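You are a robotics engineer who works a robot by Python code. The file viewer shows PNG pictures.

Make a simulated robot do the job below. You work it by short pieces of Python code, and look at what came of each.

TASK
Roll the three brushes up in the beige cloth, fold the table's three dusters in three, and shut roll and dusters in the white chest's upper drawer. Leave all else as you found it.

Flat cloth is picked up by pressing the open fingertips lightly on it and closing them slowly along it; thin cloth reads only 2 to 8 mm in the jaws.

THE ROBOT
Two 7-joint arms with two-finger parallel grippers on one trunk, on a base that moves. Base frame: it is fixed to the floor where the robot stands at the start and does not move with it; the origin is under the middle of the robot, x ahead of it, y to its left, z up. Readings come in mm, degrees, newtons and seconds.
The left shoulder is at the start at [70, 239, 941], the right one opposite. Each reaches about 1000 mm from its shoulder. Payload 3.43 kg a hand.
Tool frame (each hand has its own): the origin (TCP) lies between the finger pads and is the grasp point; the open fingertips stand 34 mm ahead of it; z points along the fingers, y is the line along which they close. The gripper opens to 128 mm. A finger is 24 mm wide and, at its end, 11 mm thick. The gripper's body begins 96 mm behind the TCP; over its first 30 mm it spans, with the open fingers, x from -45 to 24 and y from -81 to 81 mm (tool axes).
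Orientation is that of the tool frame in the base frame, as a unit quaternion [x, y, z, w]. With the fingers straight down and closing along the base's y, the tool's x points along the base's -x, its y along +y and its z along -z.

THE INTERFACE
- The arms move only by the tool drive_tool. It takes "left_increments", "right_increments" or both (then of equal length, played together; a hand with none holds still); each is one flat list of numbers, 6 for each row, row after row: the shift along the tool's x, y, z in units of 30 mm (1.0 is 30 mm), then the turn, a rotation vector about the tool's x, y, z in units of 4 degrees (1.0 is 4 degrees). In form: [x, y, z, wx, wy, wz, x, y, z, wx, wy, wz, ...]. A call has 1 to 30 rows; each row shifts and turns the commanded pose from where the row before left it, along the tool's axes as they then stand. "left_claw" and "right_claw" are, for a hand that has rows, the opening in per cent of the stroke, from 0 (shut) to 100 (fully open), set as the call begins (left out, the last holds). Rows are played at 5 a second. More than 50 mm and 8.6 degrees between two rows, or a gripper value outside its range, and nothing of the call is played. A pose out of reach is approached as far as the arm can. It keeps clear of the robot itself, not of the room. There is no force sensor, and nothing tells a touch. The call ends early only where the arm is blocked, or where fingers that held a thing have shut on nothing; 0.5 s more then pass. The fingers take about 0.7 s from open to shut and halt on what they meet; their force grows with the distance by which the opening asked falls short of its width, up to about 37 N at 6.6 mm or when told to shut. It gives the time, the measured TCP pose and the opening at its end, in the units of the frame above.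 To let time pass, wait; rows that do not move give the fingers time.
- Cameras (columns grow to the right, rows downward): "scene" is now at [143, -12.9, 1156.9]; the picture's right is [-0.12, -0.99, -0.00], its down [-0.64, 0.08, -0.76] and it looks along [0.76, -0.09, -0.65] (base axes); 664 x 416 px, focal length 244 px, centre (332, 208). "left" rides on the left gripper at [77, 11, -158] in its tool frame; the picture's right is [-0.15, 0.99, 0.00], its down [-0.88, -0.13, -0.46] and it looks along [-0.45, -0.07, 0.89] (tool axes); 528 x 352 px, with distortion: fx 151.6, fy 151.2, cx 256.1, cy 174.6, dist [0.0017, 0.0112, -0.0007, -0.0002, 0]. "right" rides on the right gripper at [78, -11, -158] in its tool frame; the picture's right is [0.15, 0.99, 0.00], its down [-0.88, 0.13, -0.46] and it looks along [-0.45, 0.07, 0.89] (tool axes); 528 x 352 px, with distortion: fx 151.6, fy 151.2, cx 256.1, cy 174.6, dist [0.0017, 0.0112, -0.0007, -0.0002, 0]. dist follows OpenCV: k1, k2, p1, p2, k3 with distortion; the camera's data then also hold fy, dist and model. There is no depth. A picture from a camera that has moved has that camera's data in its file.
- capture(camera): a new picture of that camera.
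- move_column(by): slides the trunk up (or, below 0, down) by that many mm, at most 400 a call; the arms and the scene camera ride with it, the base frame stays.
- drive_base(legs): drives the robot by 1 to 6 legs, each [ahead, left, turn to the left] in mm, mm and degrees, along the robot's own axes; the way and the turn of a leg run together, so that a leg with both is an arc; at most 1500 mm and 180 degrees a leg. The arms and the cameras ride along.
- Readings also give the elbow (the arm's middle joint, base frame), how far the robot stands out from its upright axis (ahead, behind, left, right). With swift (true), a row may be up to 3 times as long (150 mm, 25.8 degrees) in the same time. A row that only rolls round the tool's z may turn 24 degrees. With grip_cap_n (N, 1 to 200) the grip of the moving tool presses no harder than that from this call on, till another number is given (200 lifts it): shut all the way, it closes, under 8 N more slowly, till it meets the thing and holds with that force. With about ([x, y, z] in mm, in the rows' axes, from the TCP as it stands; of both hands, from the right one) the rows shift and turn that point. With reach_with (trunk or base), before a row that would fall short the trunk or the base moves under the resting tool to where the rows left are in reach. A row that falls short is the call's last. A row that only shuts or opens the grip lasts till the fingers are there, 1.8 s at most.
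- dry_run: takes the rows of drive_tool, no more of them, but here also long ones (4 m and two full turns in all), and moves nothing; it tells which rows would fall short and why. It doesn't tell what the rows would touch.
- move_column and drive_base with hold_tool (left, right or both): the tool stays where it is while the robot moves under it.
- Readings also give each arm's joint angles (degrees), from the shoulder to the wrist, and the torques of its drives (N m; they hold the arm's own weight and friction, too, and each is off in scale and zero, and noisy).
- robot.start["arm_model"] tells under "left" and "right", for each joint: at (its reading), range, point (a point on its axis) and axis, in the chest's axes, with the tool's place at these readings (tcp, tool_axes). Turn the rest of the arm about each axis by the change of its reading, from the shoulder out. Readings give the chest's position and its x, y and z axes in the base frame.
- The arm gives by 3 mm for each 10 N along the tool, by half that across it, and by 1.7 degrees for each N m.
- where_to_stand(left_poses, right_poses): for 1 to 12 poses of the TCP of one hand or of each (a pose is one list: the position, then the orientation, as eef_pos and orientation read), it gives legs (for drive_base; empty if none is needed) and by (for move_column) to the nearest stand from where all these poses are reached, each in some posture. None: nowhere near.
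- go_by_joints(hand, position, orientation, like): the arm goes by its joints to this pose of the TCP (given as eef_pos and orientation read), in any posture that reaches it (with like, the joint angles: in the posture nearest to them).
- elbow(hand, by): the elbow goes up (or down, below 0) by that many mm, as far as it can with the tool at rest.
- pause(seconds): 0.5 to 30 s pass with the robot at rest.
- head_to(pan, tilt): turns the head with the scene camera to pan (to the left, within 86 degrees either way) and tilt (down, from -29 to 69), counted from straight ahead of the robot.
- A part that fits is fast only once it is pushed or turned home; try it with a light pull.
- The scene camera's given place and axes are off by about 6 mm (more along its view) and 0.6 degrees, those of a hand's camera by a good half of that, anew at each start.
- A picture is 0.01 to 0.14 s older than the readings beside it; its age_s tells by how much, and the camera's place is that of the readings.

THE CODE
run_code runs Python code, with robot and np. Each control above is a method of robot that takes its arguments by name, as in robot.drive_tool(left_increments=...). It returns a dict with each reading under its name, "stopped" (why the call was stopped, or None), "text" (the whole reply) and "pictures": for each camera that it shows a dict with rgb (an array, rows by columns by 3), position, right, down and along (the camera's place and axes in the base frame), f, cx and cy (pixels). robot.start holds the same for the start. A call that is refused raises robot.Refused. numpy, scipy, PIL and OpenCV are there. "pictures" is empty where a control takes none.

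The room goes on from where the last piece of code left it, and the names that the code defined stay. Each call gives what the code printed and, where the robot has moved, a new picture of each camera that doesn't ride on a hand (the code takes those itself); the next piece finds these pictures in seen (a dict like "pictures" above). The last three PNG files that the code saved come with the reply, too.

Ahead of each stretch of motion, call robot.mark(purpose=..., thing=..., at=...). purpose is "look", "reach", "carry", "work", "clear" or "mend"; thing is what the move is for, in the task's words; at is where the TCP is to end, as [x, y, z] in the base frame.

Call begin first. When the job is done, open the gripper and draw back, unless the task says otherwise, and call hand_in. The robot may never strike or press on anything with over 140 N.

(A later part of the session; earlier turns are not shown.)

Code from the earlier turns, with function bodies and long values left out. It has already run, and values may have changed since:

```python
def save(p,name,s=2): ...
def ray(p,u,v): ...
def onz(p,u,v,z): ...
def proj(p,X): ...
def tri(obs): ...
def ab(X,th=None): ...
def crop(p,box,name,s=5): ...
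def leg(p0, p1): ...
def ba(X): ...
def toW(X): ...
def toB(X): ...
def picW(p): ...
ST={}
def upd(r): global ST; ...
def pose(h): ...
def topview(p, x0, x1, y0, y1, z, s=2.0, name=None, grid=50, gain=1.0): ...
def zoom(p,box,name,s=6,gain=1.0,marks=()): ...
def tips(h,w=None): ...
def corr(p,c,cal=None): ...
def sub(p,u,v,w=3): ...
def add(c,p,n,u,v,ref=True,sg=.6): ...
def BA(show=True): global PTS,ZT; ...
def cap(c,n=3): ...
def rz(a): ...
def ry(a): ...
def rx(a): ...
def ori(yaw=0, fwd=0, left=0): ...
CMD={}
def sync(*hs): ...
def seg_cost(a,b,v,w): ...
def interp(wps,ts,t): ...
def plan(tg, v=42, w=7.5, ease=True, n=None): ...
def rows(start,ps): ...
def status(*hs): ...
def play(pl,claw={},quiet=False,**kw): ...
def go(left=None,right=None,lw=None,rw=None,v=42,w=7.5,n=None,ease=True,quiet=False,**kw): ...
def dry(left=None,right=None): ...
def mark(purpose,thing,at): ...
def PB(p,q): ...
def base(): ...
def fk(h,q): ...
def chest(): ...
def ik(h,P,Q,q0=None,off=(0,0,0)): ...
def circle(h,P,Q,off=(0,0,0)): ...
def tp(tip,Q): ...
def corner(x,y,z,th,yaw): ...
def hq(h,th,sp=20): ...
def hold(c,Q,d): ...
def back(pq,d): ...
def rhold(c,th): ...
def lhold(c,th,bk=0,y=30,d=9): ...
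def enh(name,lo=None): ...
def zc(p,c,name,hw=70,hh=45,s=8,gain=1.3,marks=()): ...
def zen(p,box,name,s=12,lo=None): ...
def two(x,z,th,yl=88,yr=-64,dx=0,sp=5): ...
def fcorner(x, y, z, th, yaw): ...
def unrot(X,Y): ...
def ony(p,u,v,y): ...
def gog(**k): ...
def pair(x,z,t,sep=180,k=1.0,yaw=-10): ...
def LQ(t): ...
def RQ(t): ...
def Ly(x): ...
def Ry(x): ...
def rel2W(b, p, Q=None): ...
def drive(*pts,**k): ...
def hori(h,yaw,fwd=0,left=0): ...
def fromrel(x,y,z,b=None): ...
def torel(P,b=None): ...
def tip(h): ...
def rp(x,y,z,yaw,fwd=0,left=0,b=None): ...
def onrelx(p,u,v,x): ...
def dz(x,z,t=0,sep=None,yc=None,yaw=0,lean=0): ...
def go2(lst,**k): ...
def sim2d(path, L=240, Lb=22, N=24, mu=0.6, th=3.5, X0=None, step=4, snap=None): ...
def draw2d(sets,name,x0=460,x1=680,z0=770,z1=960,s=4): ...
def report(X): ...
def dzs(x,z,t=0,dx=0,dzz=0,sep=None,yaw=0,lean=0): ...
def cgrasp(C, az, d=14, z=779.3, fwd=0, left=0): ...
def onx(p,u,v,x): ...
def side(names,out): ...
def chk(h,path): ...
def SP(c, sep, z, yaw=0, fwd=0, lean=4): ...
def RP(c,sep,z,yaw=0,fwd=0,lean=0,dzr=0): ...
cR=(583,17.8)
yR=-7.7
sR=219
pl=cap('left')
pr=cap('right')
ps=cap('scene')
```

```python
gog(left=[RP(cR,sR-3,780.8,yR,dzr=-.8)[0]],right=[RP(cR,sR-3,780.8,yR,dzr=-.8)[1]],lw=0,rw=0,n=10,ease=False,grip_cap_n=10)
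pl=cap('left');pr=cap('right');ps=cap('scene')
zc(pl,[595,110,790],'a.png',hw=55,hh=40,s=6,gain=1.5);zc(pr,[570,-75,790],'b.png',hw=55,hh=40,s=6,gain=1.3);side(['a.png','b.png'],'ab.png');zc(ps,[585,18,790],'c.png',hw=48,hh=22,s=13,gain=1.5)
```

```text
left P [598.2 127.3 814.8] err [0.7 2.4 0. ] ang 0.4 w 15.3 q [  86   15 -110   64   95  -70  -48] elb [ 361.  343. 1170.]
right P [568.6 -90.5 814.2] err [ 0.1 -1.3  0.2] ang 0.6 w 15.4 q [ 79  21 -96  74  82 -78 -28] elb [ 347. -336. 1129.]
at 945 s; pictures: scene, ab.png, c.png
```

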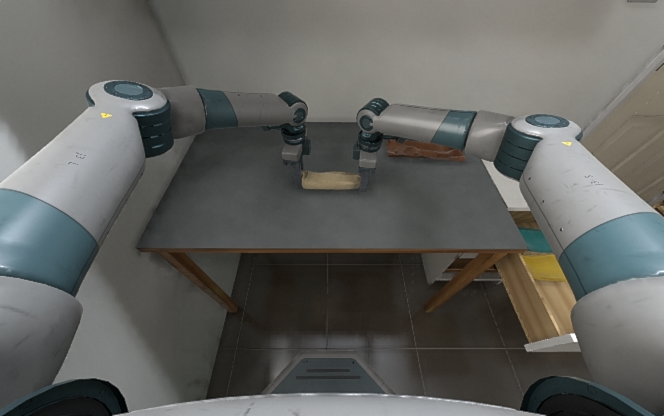

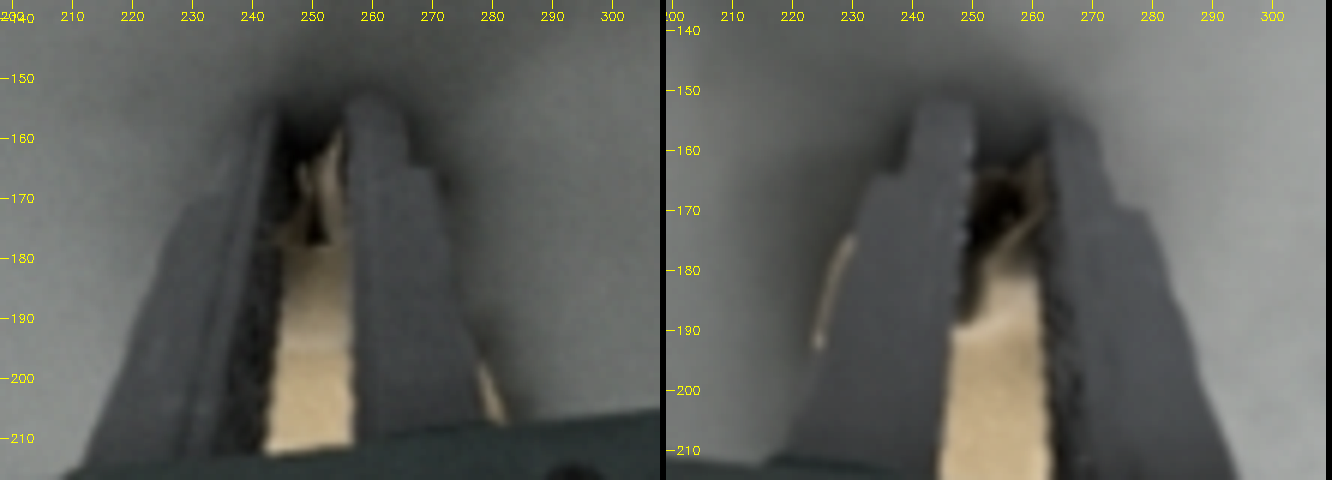

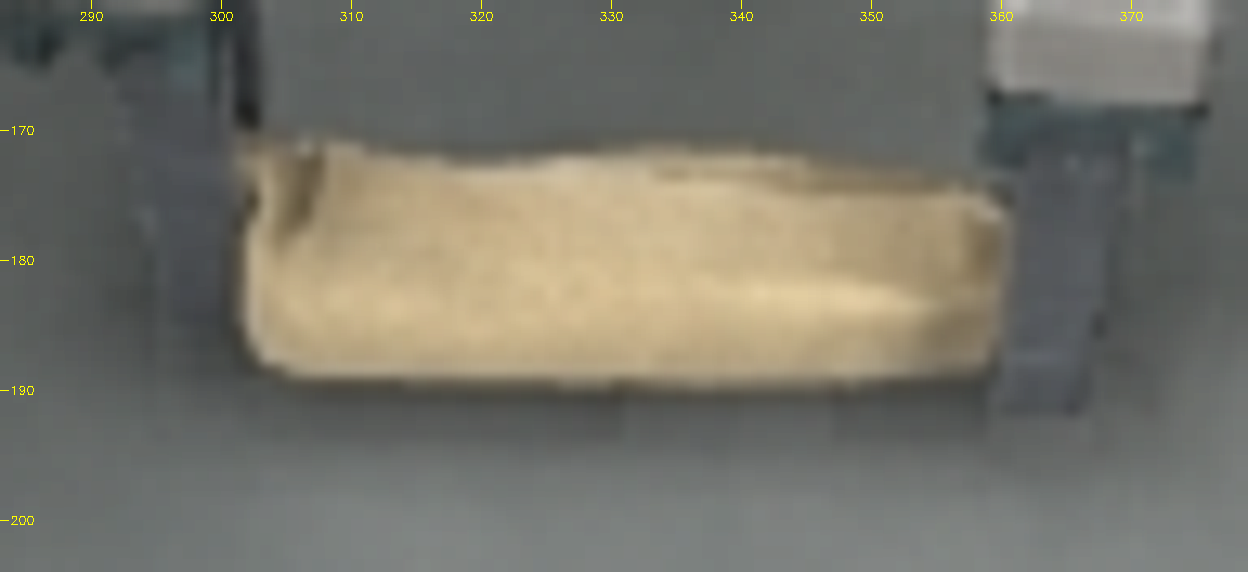

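```python
def padmarks(h):
    P,Q=pose(h);w=ST[h+'_grip_width']/2
    return [P+Q.apply([a,b*w,c]) for a in(12,-12) for b in(-1,1) for c in(34,14,-6)]
zoom(pl,(230,145,280,205),'a.png',s=14,gain=2.4,marks=padmarks('left'));zoom(pr,(230,145,280,205),'b.png',s=14,gain=2.2,marks=padmarks('right'));side(['a.png','b.png'],'ab.png')
print([proj(pl,m).round(1) for m in padmarks('left')])
topview(ps,490,690,-140,190,800,s=3.5,name='c.png',gain=1.3);
```

```text
[array([245.3, 155.9]), array([244.3, 161.4]), array([243.1, 168.1]), array([256.4, 154.3]), array([256.5, 159.7]), array([256.5, 166.2]), array([248.3, 171.5]), array([247.6, 178.1]), array([246.8, 186. ]), array([258.9, 170.1]), array([259.1, 176.6]), array([259.5, 184.4])]
at 945 s; pictures: ab.png, c.png
```

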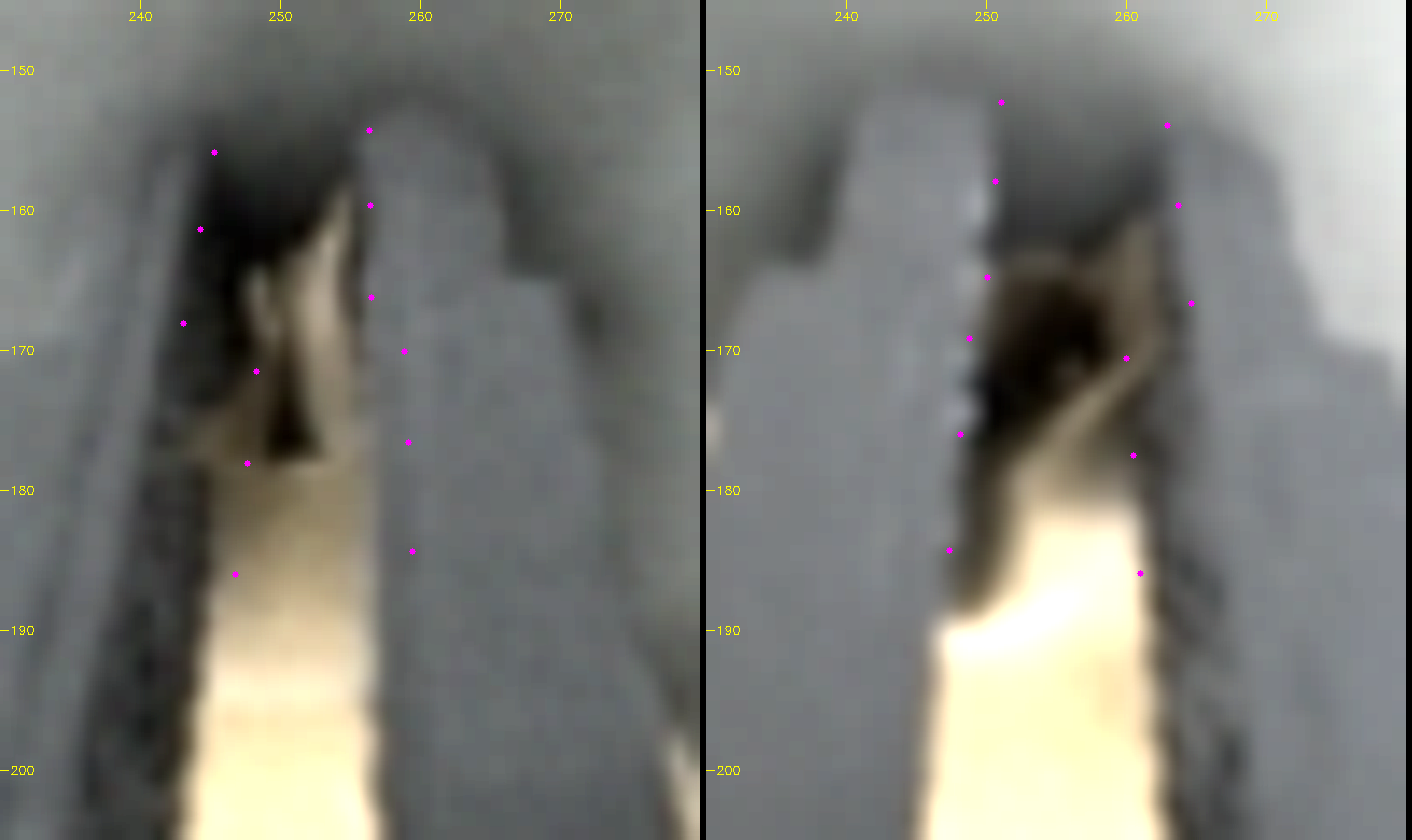

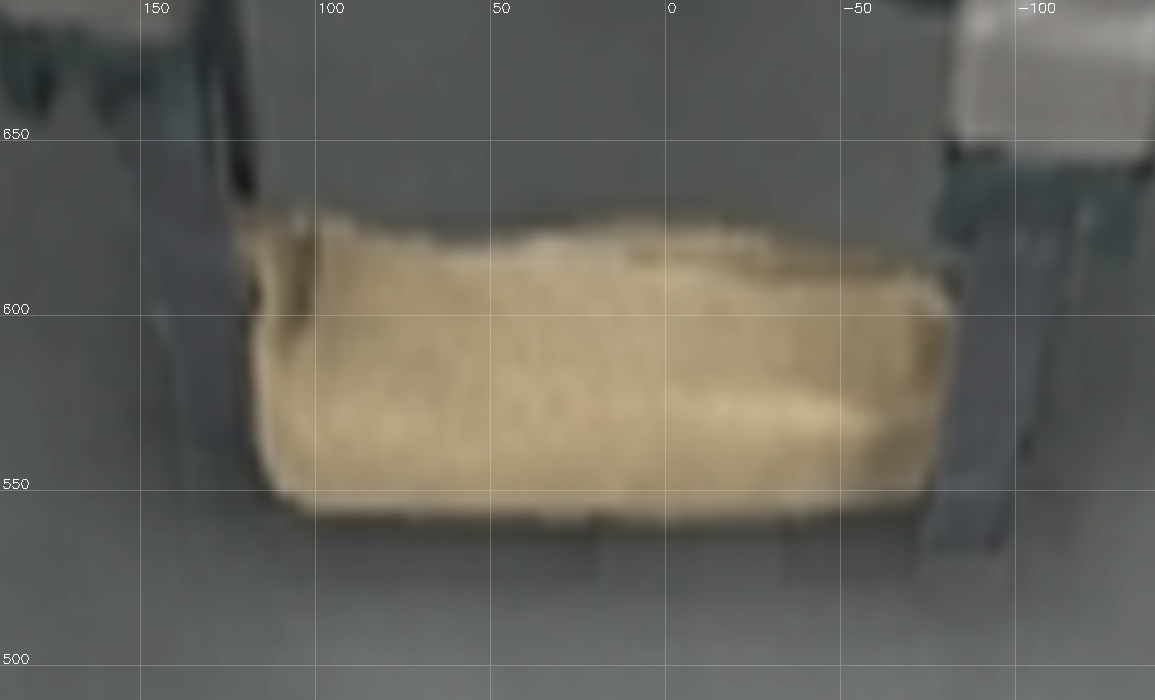

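```python
gog(left=[RP(cR,sR-1,781.3,yR,dzr=-.8)[0]],right=[RP(cR,sR-1,781.3,yR,dzr=-.8)[1]],lw=0,rw=0,n=4,ease=False,grip_cap_n=22)
pl=cap('left');pr=cap('right');ps=cap('scene')
zoom(pl,(230,145,280,205),'a.png',s=14,gain=2.4,marks=padmarks('left'));zoom(pr,(230,145,280,205),'b.png',s=14,gain=2.2,marks=padmarks('right'));side(['a.png','b.png'],'ab.png')
topview(ps,490,690,-140,190,800,s=3.5,name='c.png',gain=1.3);
```

```text
left P [597.7 126.7 814.7] err [ 0.1  0.9 -0.6] ang 0.4 w 12.8 q [  86   15 -110   64   95  -70  -49] elb [ 361.  343. 1169.]
right P [568.8 -90.6 815.6] err [ 0.4 -0.3  1.1] ang 0.3 w 7.9 q [ 79  21 -96  74  82 -78 -28] elb [ 346. -337. 1129.]
at 947 s; pictures: scene, ab.png, c.png
```

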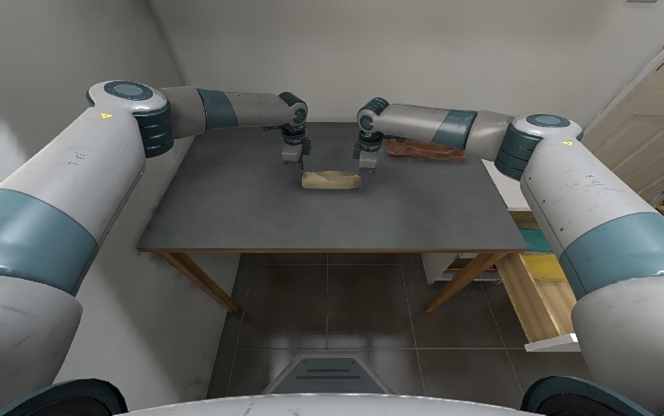

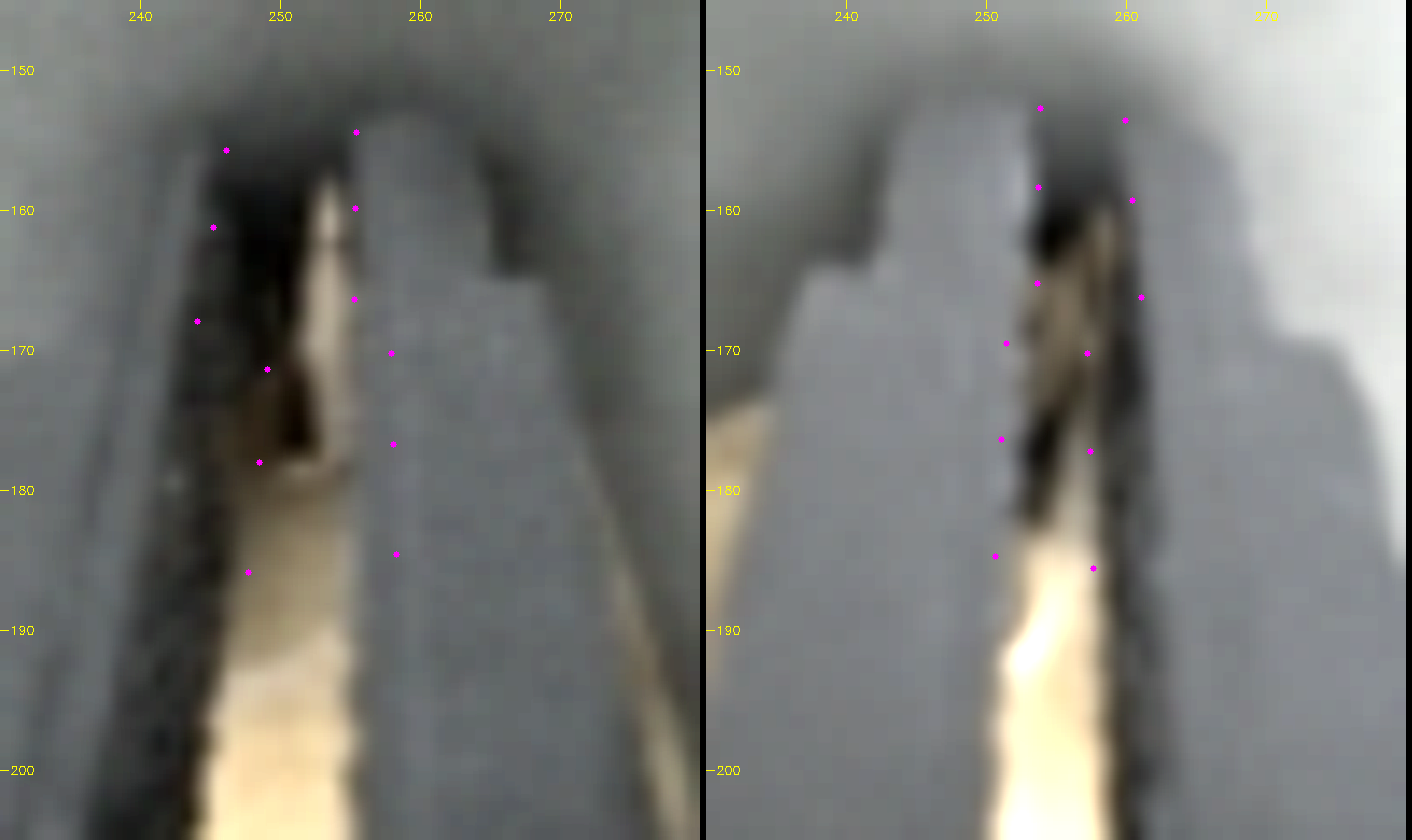

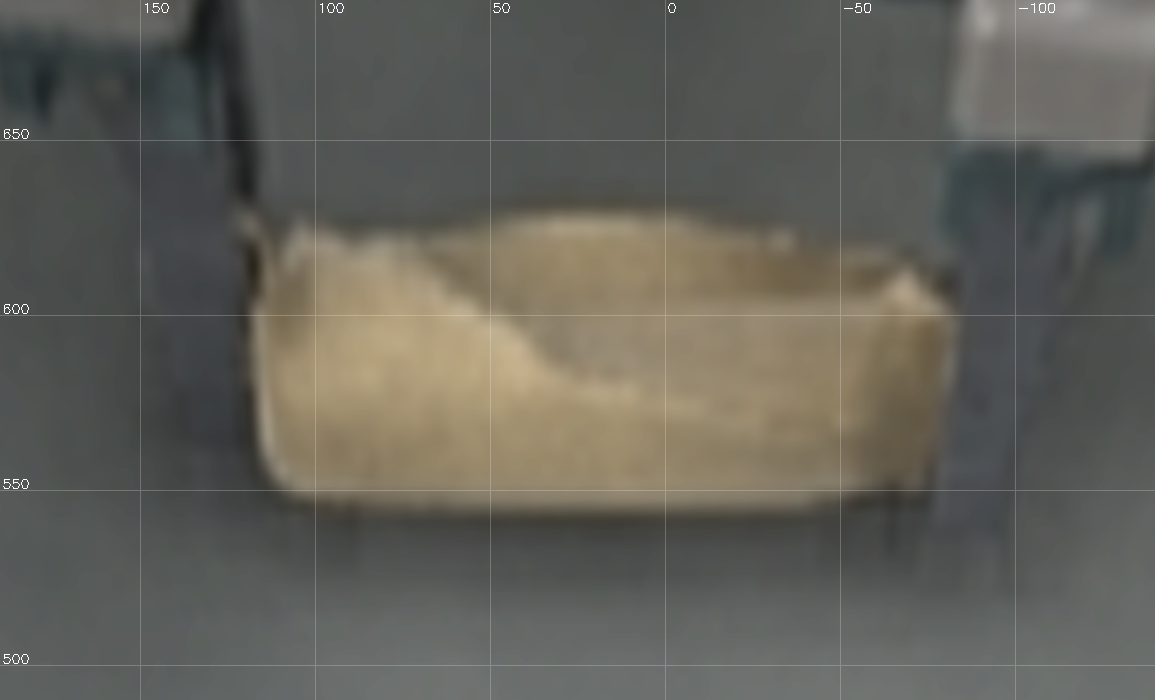

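```python
mark('carry','brush roll',[265,-648,634])
gog(left=[RP(cR,sR-1,806,yR,dzr=-.8)[0]],right=[RP(cR,sR-1,806,yR,dzr=-.8)[1]],n=6)
pl=cap('left');pr=cap('right');ps=cap('scene')
zc(pl,[595,110,810],'a.png',hw=55,hh=40,s=6,gain=1.6);zc(pr,[570,-75,810],'b.png',hw=55,hh=40,s=6,gain=1.4);side(['a.png','b.png'],'ab.png');zc(ps,[585,18,805],'c.png',hw=48,hh=24,s=13,gain=1.5)
```

```text
left P [597.7 126.5 839.9] err [ 0.1  0.7 -0.1] ang 0.4 w 12.8 q [  88   15 -110   66   96  -71  -48] elb [ 362.  350. 1186.]
right P [568.3 -90.1 838.9] err [-0.1  0.1 -0.3] ang 0.5 w 7.0 q [ 81  22 -95  76  83 -80 -27] elb [ 348. -341. 1141.]
at 948 s; pictures: scene, ab.png, c.png
```

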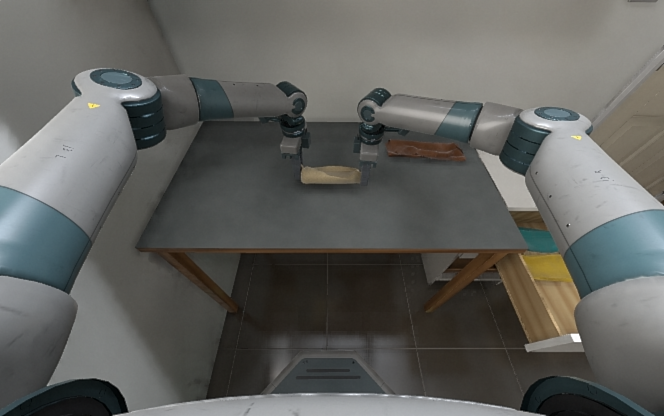

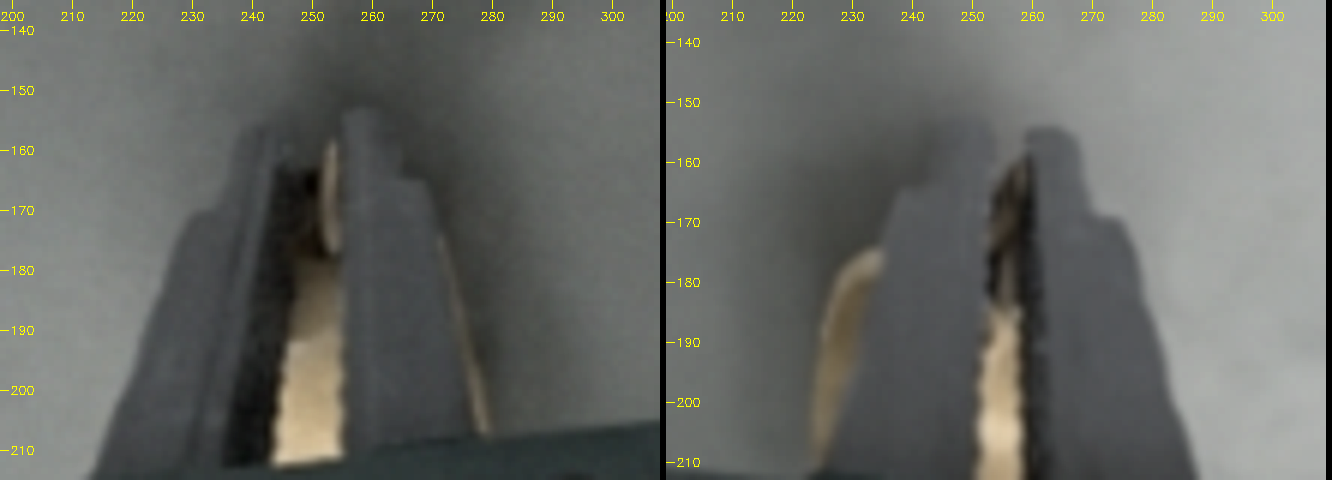

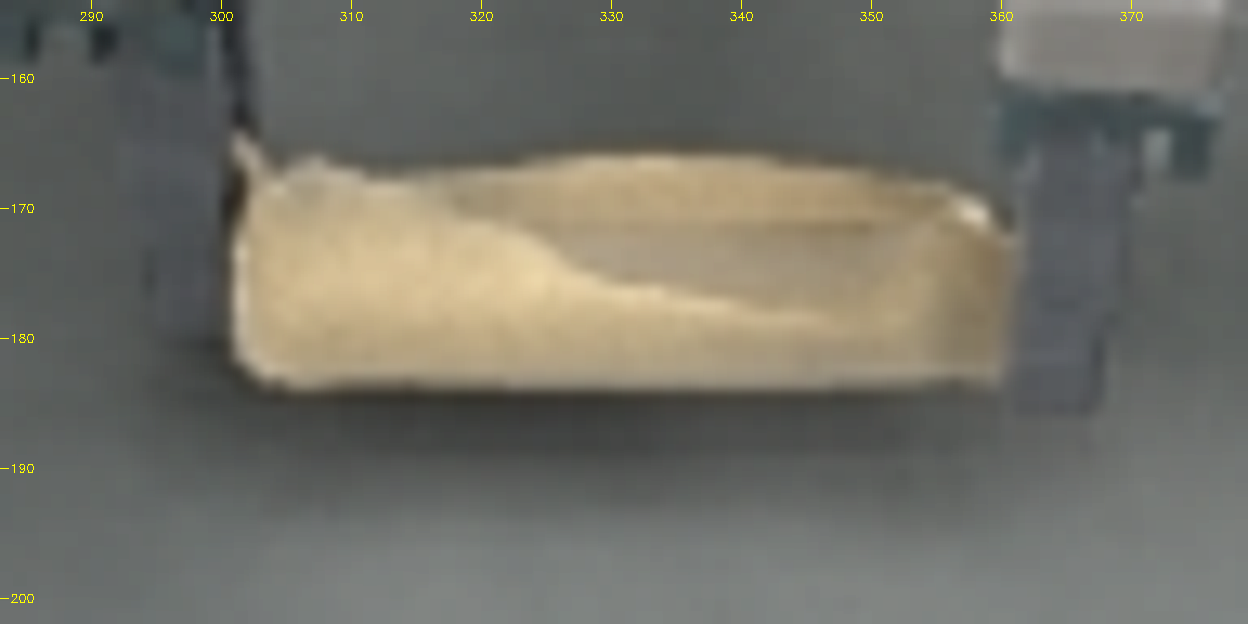

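```python
def rigid(c,z,dyaw=0,dfwd=0):
    # move both commanded poses as one body: tips' midpoint to (c,z), turned about it
    T=[CMD[h][0]+CMD[h][1].apply([0,0,34]) for h in('left','right')];m=(T[0]+T[1])/2
    R=rz(dyaw)*ry(-dfwd);M=np.array([c[0],c[1],z],float)
    return tuple((M+R.apply(CMD[h][0]-m),R*CMD[h][1]) for h in('left','right'))
go2([rigid((560,18),822)],v=20)
drive([-238,-752,0])
status()
pl=cap('left');pr=cap('right');ps=cap('scene')
m=(tip('left')+tip('right'))/2;print(m,tip('left')-tip('right'))
zc(ps,m,'c.png',hw=60,hh=50,s=8,gain=1.3)
```

```text
left P [575.5 127.2 856. ] err [ 0.9  1.2 -0.4] ang 0.4 w 12.8 q [  90   18 -110   74   96  -71  -43] elb [ 358.  369. 1201.]
right P [545.6 -89.7 855.6] err [0.2 0.3 0. ] ang 0.1 w 6.6 q [ 82  24 -94  82  83 -82 -23] elb [ 343. -359. 1149.]
base [-238.4 -751.4    0.1] None
left P [ 468.  -647.4  855.7] err [0. 0. 0.] ang 0.0 w 12.8 q [  90   18 -110   74   96  -71  -43] elb [ 250. -406. 1201.]
right P [ 438.  -864.7  854.9] err [0. 0. 0.] ang 0.0 w 6.1 q [ 82  24 -94  82  83 -82 -23] elb [  235. -1133.  1149.]
[ 452.9 -756.   821.3] [ 30.1 217.5   0.8]
at 972 s; pictures: scene, c.png
```

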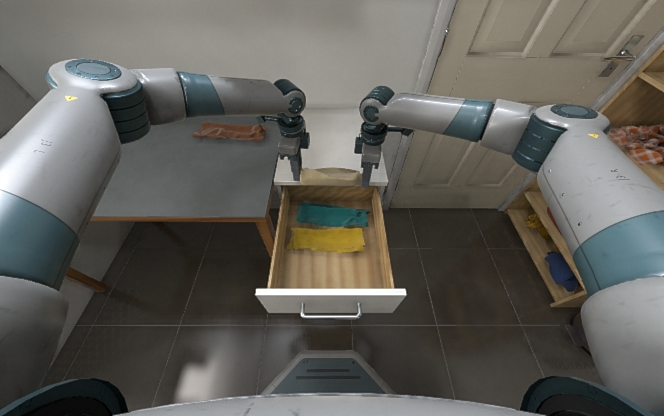

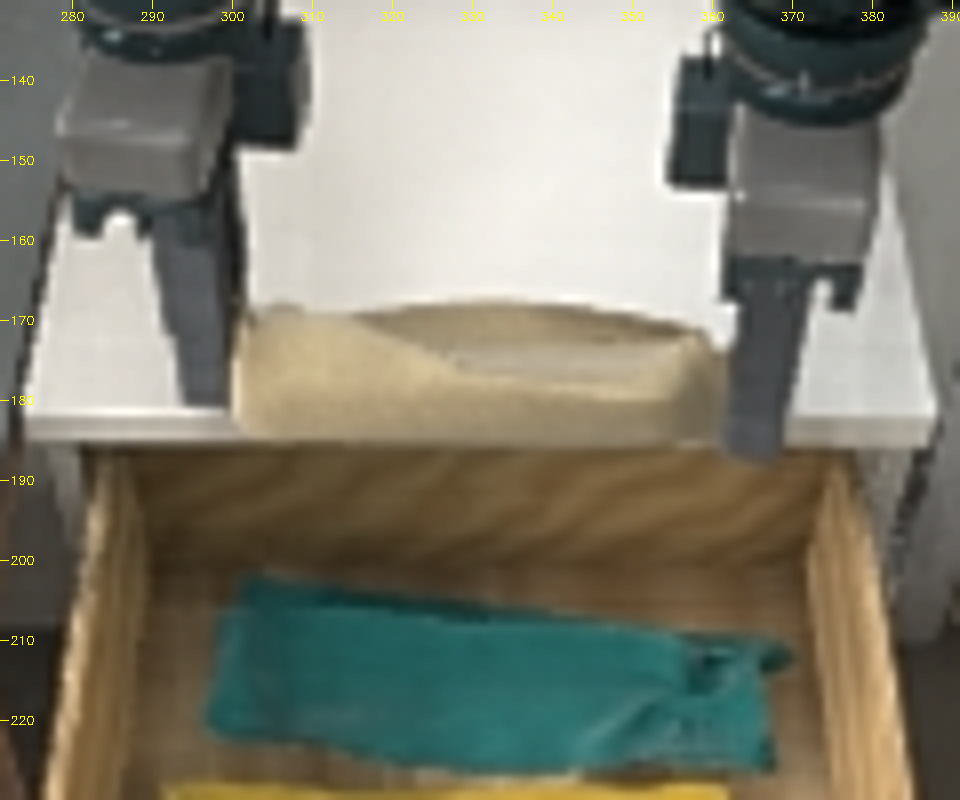

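```python
path=[rigid((370,-756),800,1),rigid((275,-756),720,2),rigid((254,-756),640,2),rigid((264,-756),601,2)]
dry(left=[a for a,b in path],right=[b for a,b in path])
mark('carry','brush roll',[275,-648,635])
go2(path,v=22)
pl=cap('left');pr=cap('right');ps=cap('scene')
m=(tip('left')+tip('right'))/2;print(m,tip('left')-tip('right'))
zc(pl,tip('left')+[0,-15,10],'a.png',hw=60,hh=40,s=6,gain=1.4);zc(pr,tip('right')+[0,15,10],'b.png',hw=60,hh=40,s=6,gain=1.2);side(['a.png','b.png'],'ab.png');zc(ps,m,'c.png',hw=55,hh=35,s=11,gain=1.3)
```

```text
every row is in reach
left P [ 274.6 -645.8  636.8] err [-0.7  1.   1.4] ang 0.0 w 12.8 q [  73   21 -122   95   67  -56  -10] elb [ 220. -379. 1075.]
right P [ 252.7 -865.1  634.7] err [-0.2 -0.   0.1] ang 0.1 w 5.8 q [  62   28 -105  100   58  -68   -3] elb [  176. -1163.  1015.]
[ 263.6 -755.5  601.8] [ 22.  219.4   2.1]
at 976 s; pictures: scene, ab.png, c.png
```

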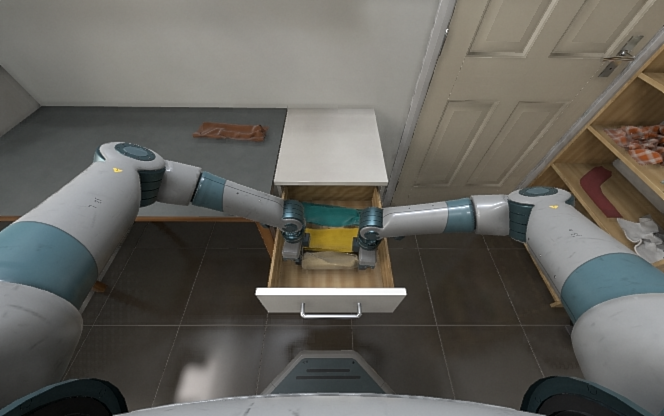

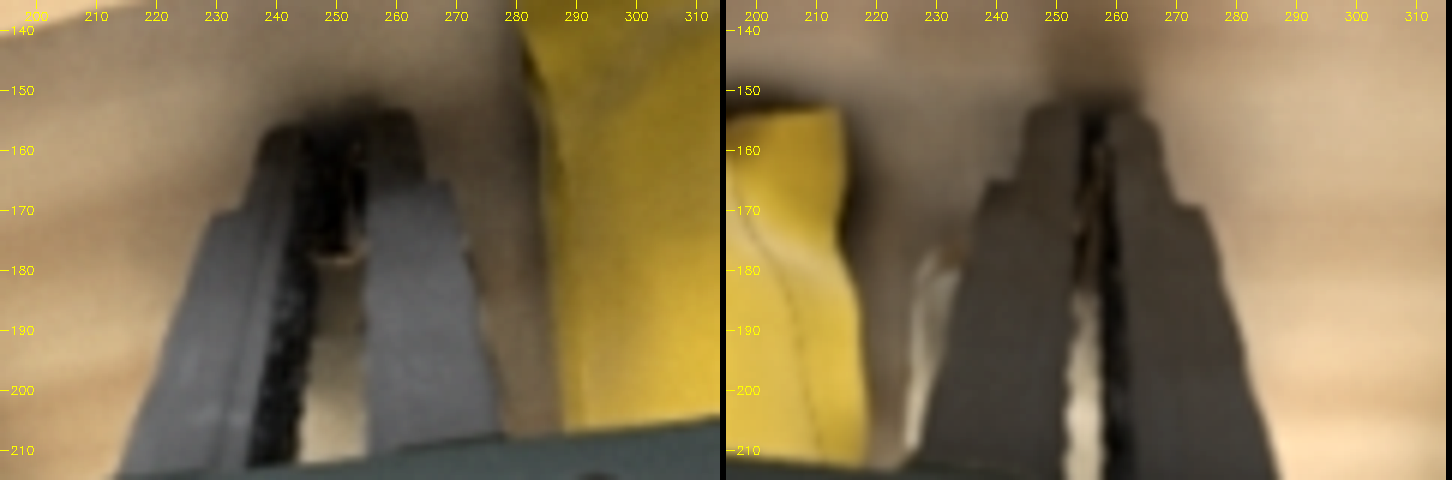

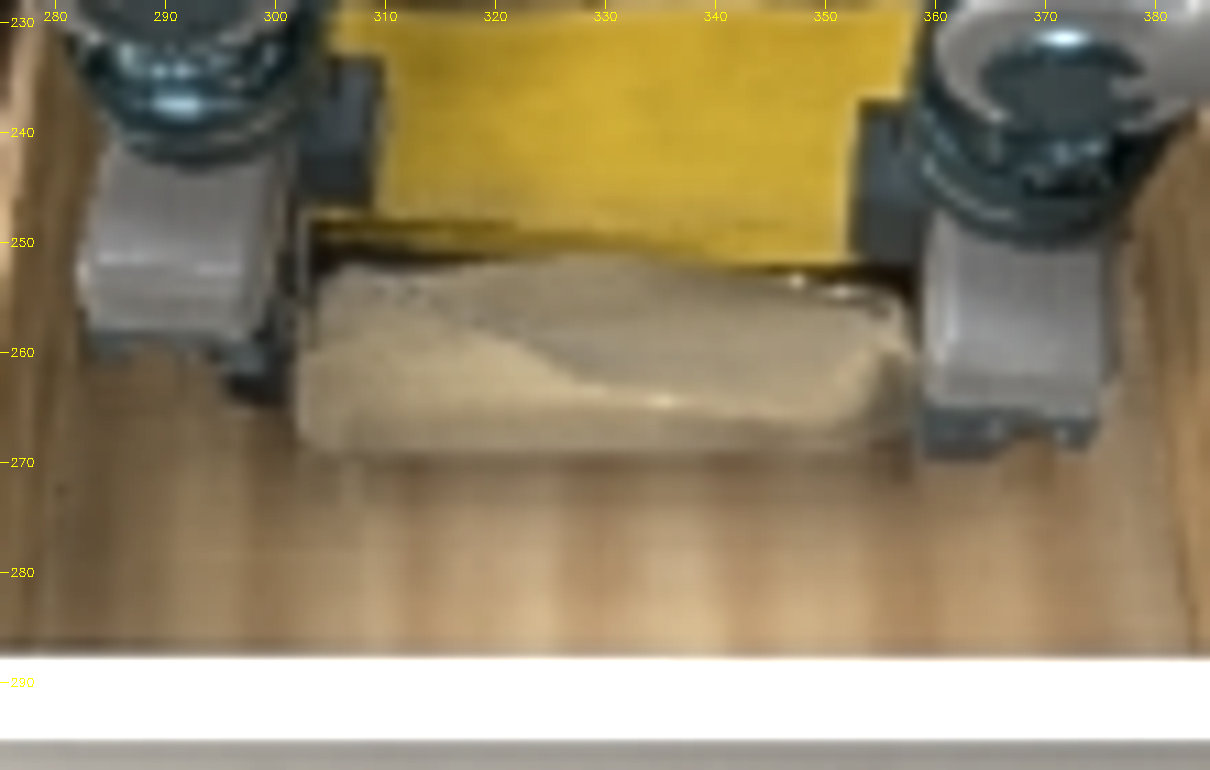

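```python
mark('clear','brush roll',[275,-640,760])
def sh(h,d):return (CMD[h][0]+np.array(d,float),CMD[h][1])
gog(left=[sh('left',[0,2,-1])],right=[sh('right',[0,-2,-1.5])],lw=28,rw=24,n=3,ease=False,grip_cap_n=10)
gog(left=[sh('left',[-2,3,0])],right=[sh('right',[3,-3,0])],lw=66,rw=70,n=6,ease=False)
pl=cap('left');pr=cap('right');ps=cap('scene')
m=(tip('left')+tip('right'))/2
zc(pl,tip('left')+[0,-20,10],'a.png',hw=60,hh=40,s=6,gain=1.6);zc(pr,tip('right')+[0,20,10],'b.png',hw=60,hh=40,s=6,gain=1.4);side(['a.png','b.png'],'ab.png');zc(ps,m,'c.png',hw=55,hh=35,s=11,gain=1.3)
```

```text
left P [ 274.1 -644.7  635.1] err [-1.1  0.2  0.7] ang 0.1 w 27.8 q [  73   21 -122   95   67  -56  -11] elb [ 219. -378. 1074.]
right P [ 253.4 -866.8  632.9] err [ 0.5  0.3 -0.2] ang 0.1 w 23.8 q [  61   28 -105   99   58  -68   -3] elb [  176. -1163.  1014.]
left P [ 272.4 -641.2  635.3] err [-0.9  0.7  0.9] ang 0.1 w 65.7 q [  73   22 -122   96   66  -56  -10] elb [ 218. -375. 1075.]
right P [ 255.2 -869.5  633. ] err [-0.7  0.6 -0.1] ang 0.1 w 69.8 q [  61   29 -105   99   58  -68   -4] elb [  175. -1166.  1015.]
at 979 s; pictures: scene, ab.png, c.png
```

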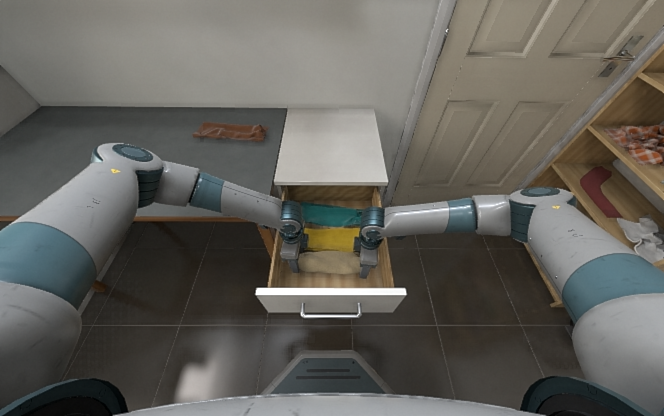

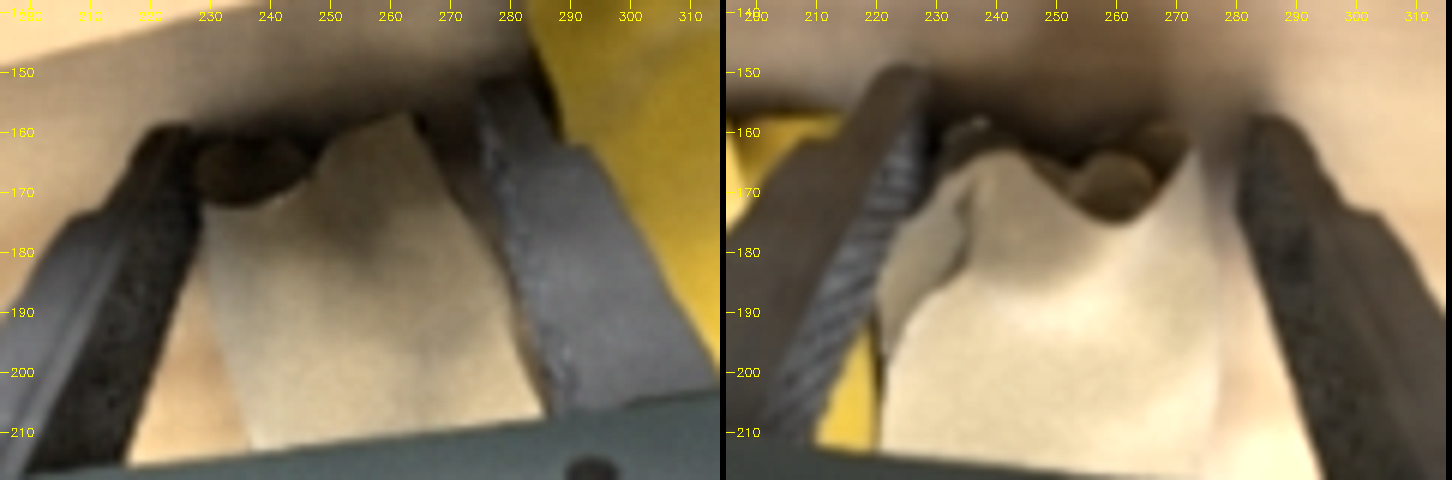

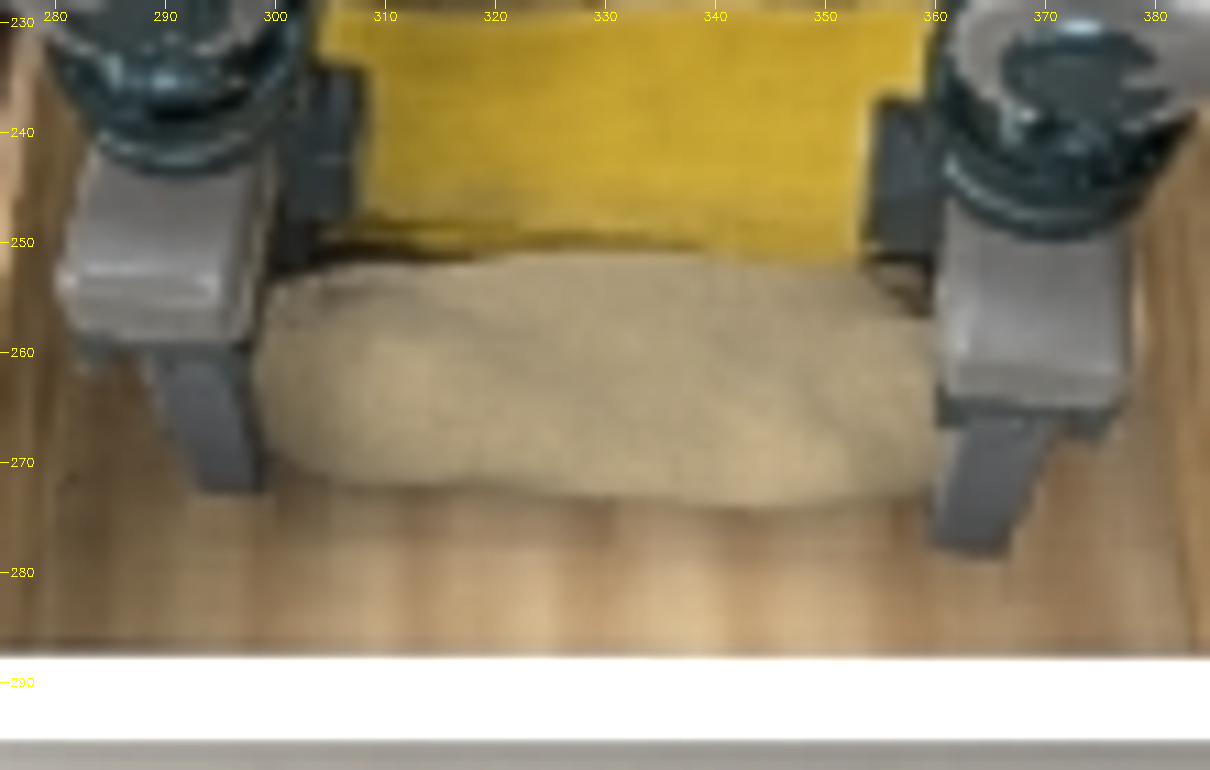

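```python
go(left=[sh('left',[-2,14,14]),tp([262,-632,720],ori(-92,0,0))],right=[sh('right',[0,-14,14]),tp([255,-880,720],ori(88,0,0))],v=30,quiet=True)
pl=cap('left');pr=cap('right');ps=cap('scene')
topview(ps,120,560,-940,-570,608,s=2.2,name='c.png',gain=1.3)
topview(pl,190,350,-780,-590,608,s=3,name='a.png',gain=1.5);topview(pr,190,350,-920,-730,608,s=3,name='b.png',gain=1.3);side(['a.png','b.png'],'ab.png')
```

```text
at 981 s; pictures: scene, c.png, ab.png
```

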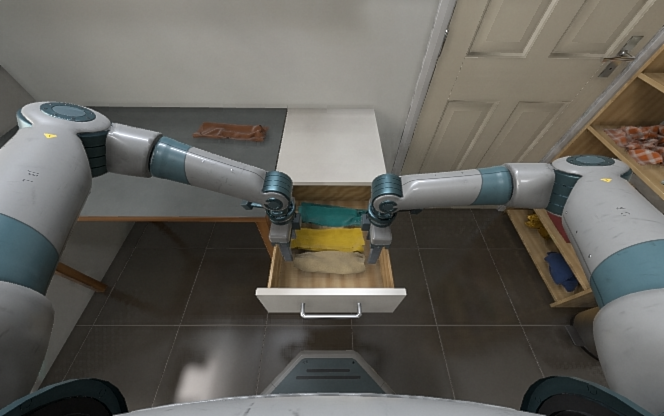

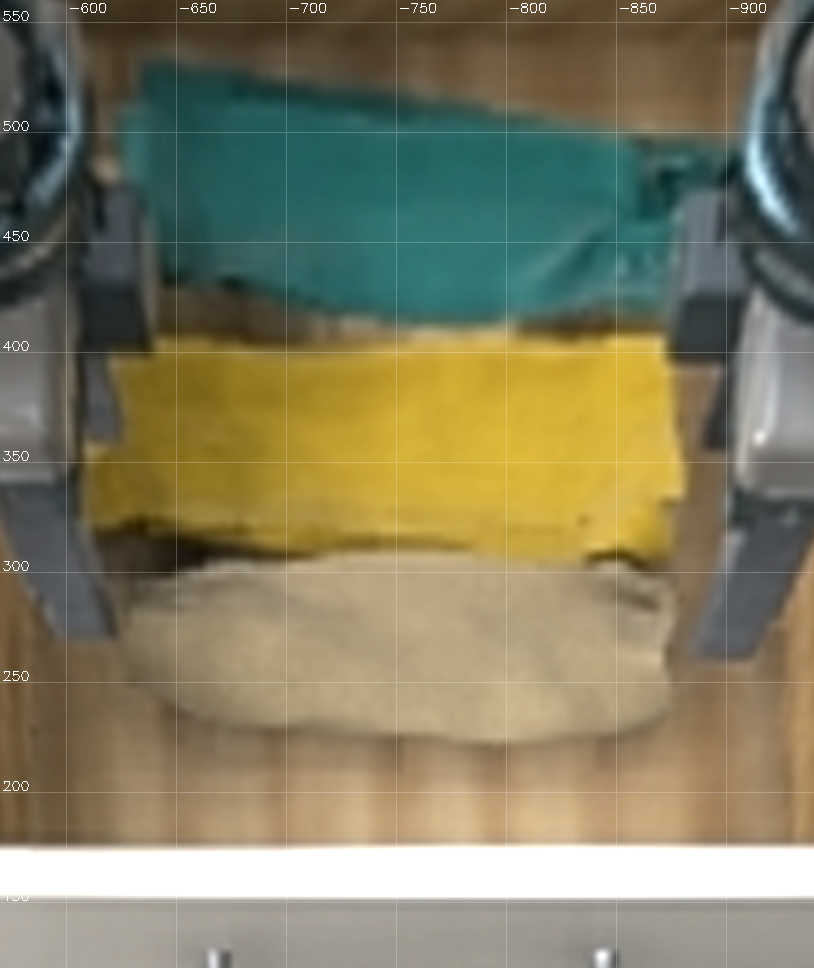

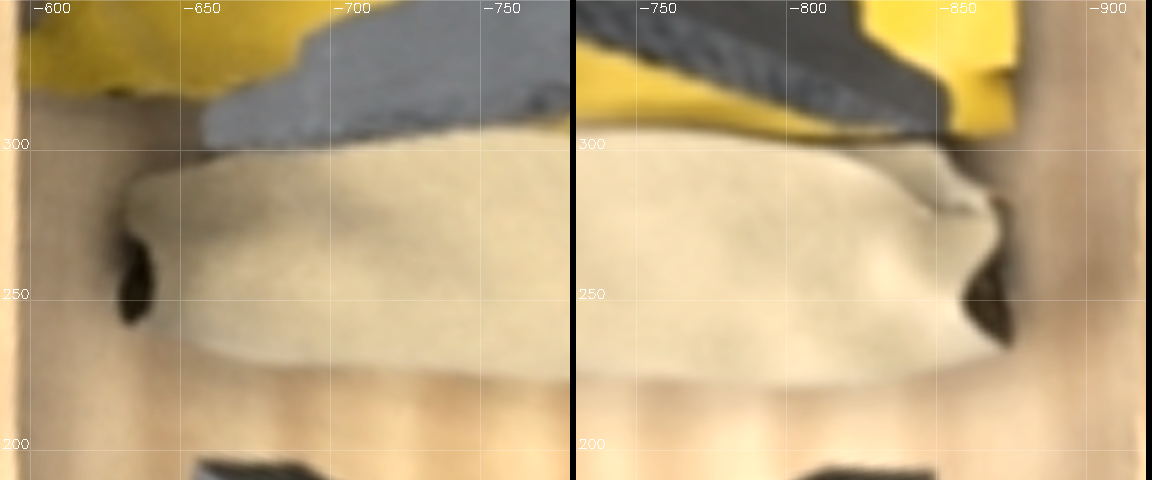

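```python
mark('reach','brown duster',[765,-220,900])
pL=[rp(540,122,830,-65,0,0),rp(738,122,868,0,0,-4)];pR=[rp(540,-122,830,65,0,0),rp(738,-122,868,0,0,4)]
go(left=pL,right=pR,lw=62,rw=62,grip_cap_n=200)
drive([-190,-430,0],[12,-343,0])
pl=cap('left');pr=cap('right');ps=cap('scene');status()
topview(pl,660,860,-350,-150,780,s=3,name='a.png',gain=1.5);topview(pr,660,860,-540,-340,780,s=3,name='b.png',gain=1.3)
side(['a.png','b.png'],'ab.png');topview(ps,660,860,-540,-150,780,s=3,name='c.png',gain=1.5);
```

```text
left P [ 498.6 -624.7  902.3] err [-0.8  0.9  0.4] ang 0.3 w 61.6 q [  91   20 -104   69   99  -75   46] elb [ 246. -389. 1210.]
right P [ 499.2 -874.5  902.5] err [-0.7 -0.1  0.6] ang 0.3 w 61.8 q [ 82  22 -86  69  86 -85  47] elb [  242. -1116.  1156.]
base [  14.6 -340.7    0.2] None
left P [ 748.5 -216.5  903.1] err [0. 0. 0.] ang 0.0 w 61.6 q [  91   20 -104   68   99  -75   46] elb [ 496.   20. 1211.]
right P [ 748.4 -465.7  902.7] err [0. 0. 0.] ang 0.0 w 61.8 q [ 82  22 -86  69  86 -85  47] elb [ 491. -708. 1156.]
at 988 s; pictures: scene, ab.png, c.png
```

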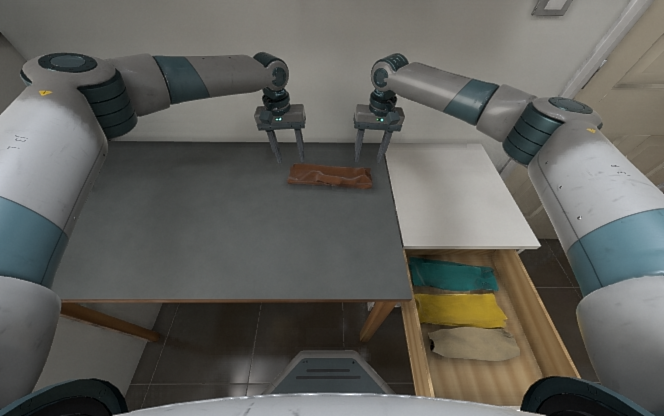

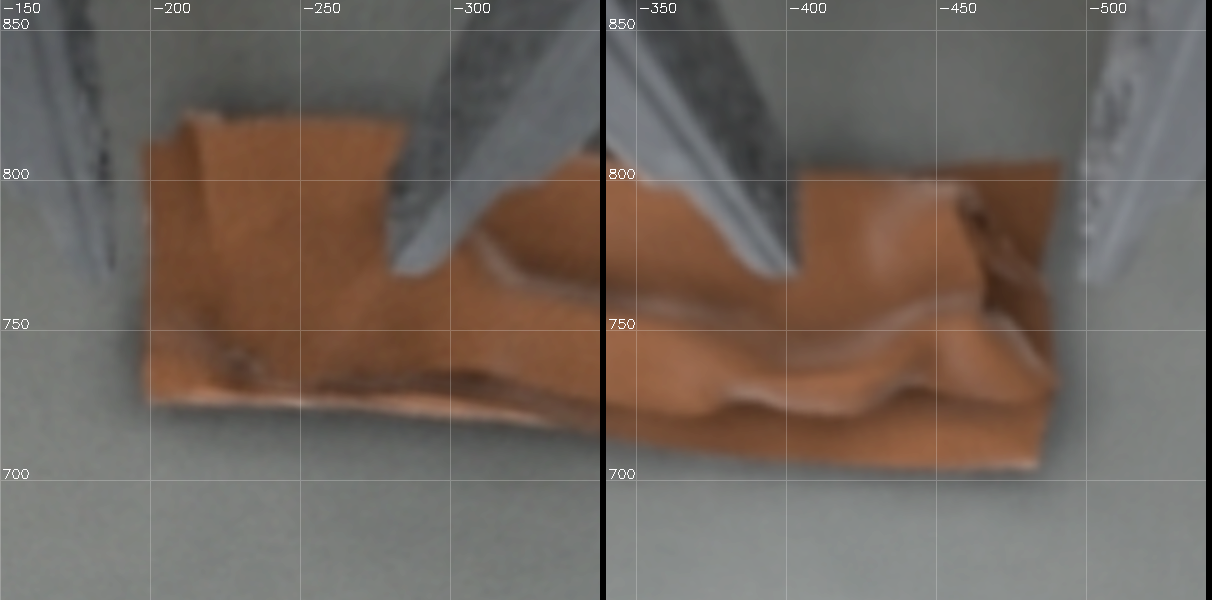

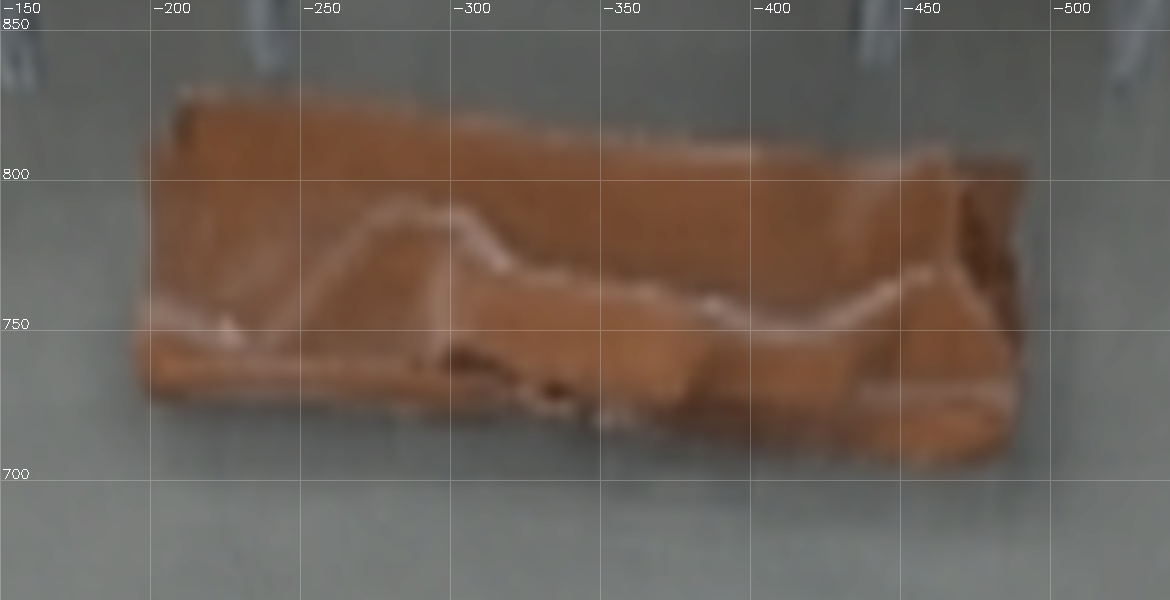

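```python
zc(pl,[765,-330,785],'a.png',hw=85,hh=35,s=7,gain=1.8);zc(pr,[760,-360,785],'b.png',hw=85,hh=35,s=7,gain=1.6);zc(ps,[760,-343,785],'c.png',hw=48,hh=18,s=13,gain=1.8)
```

```text
at 988 s; pictures: a.png, b.png, c.png
```

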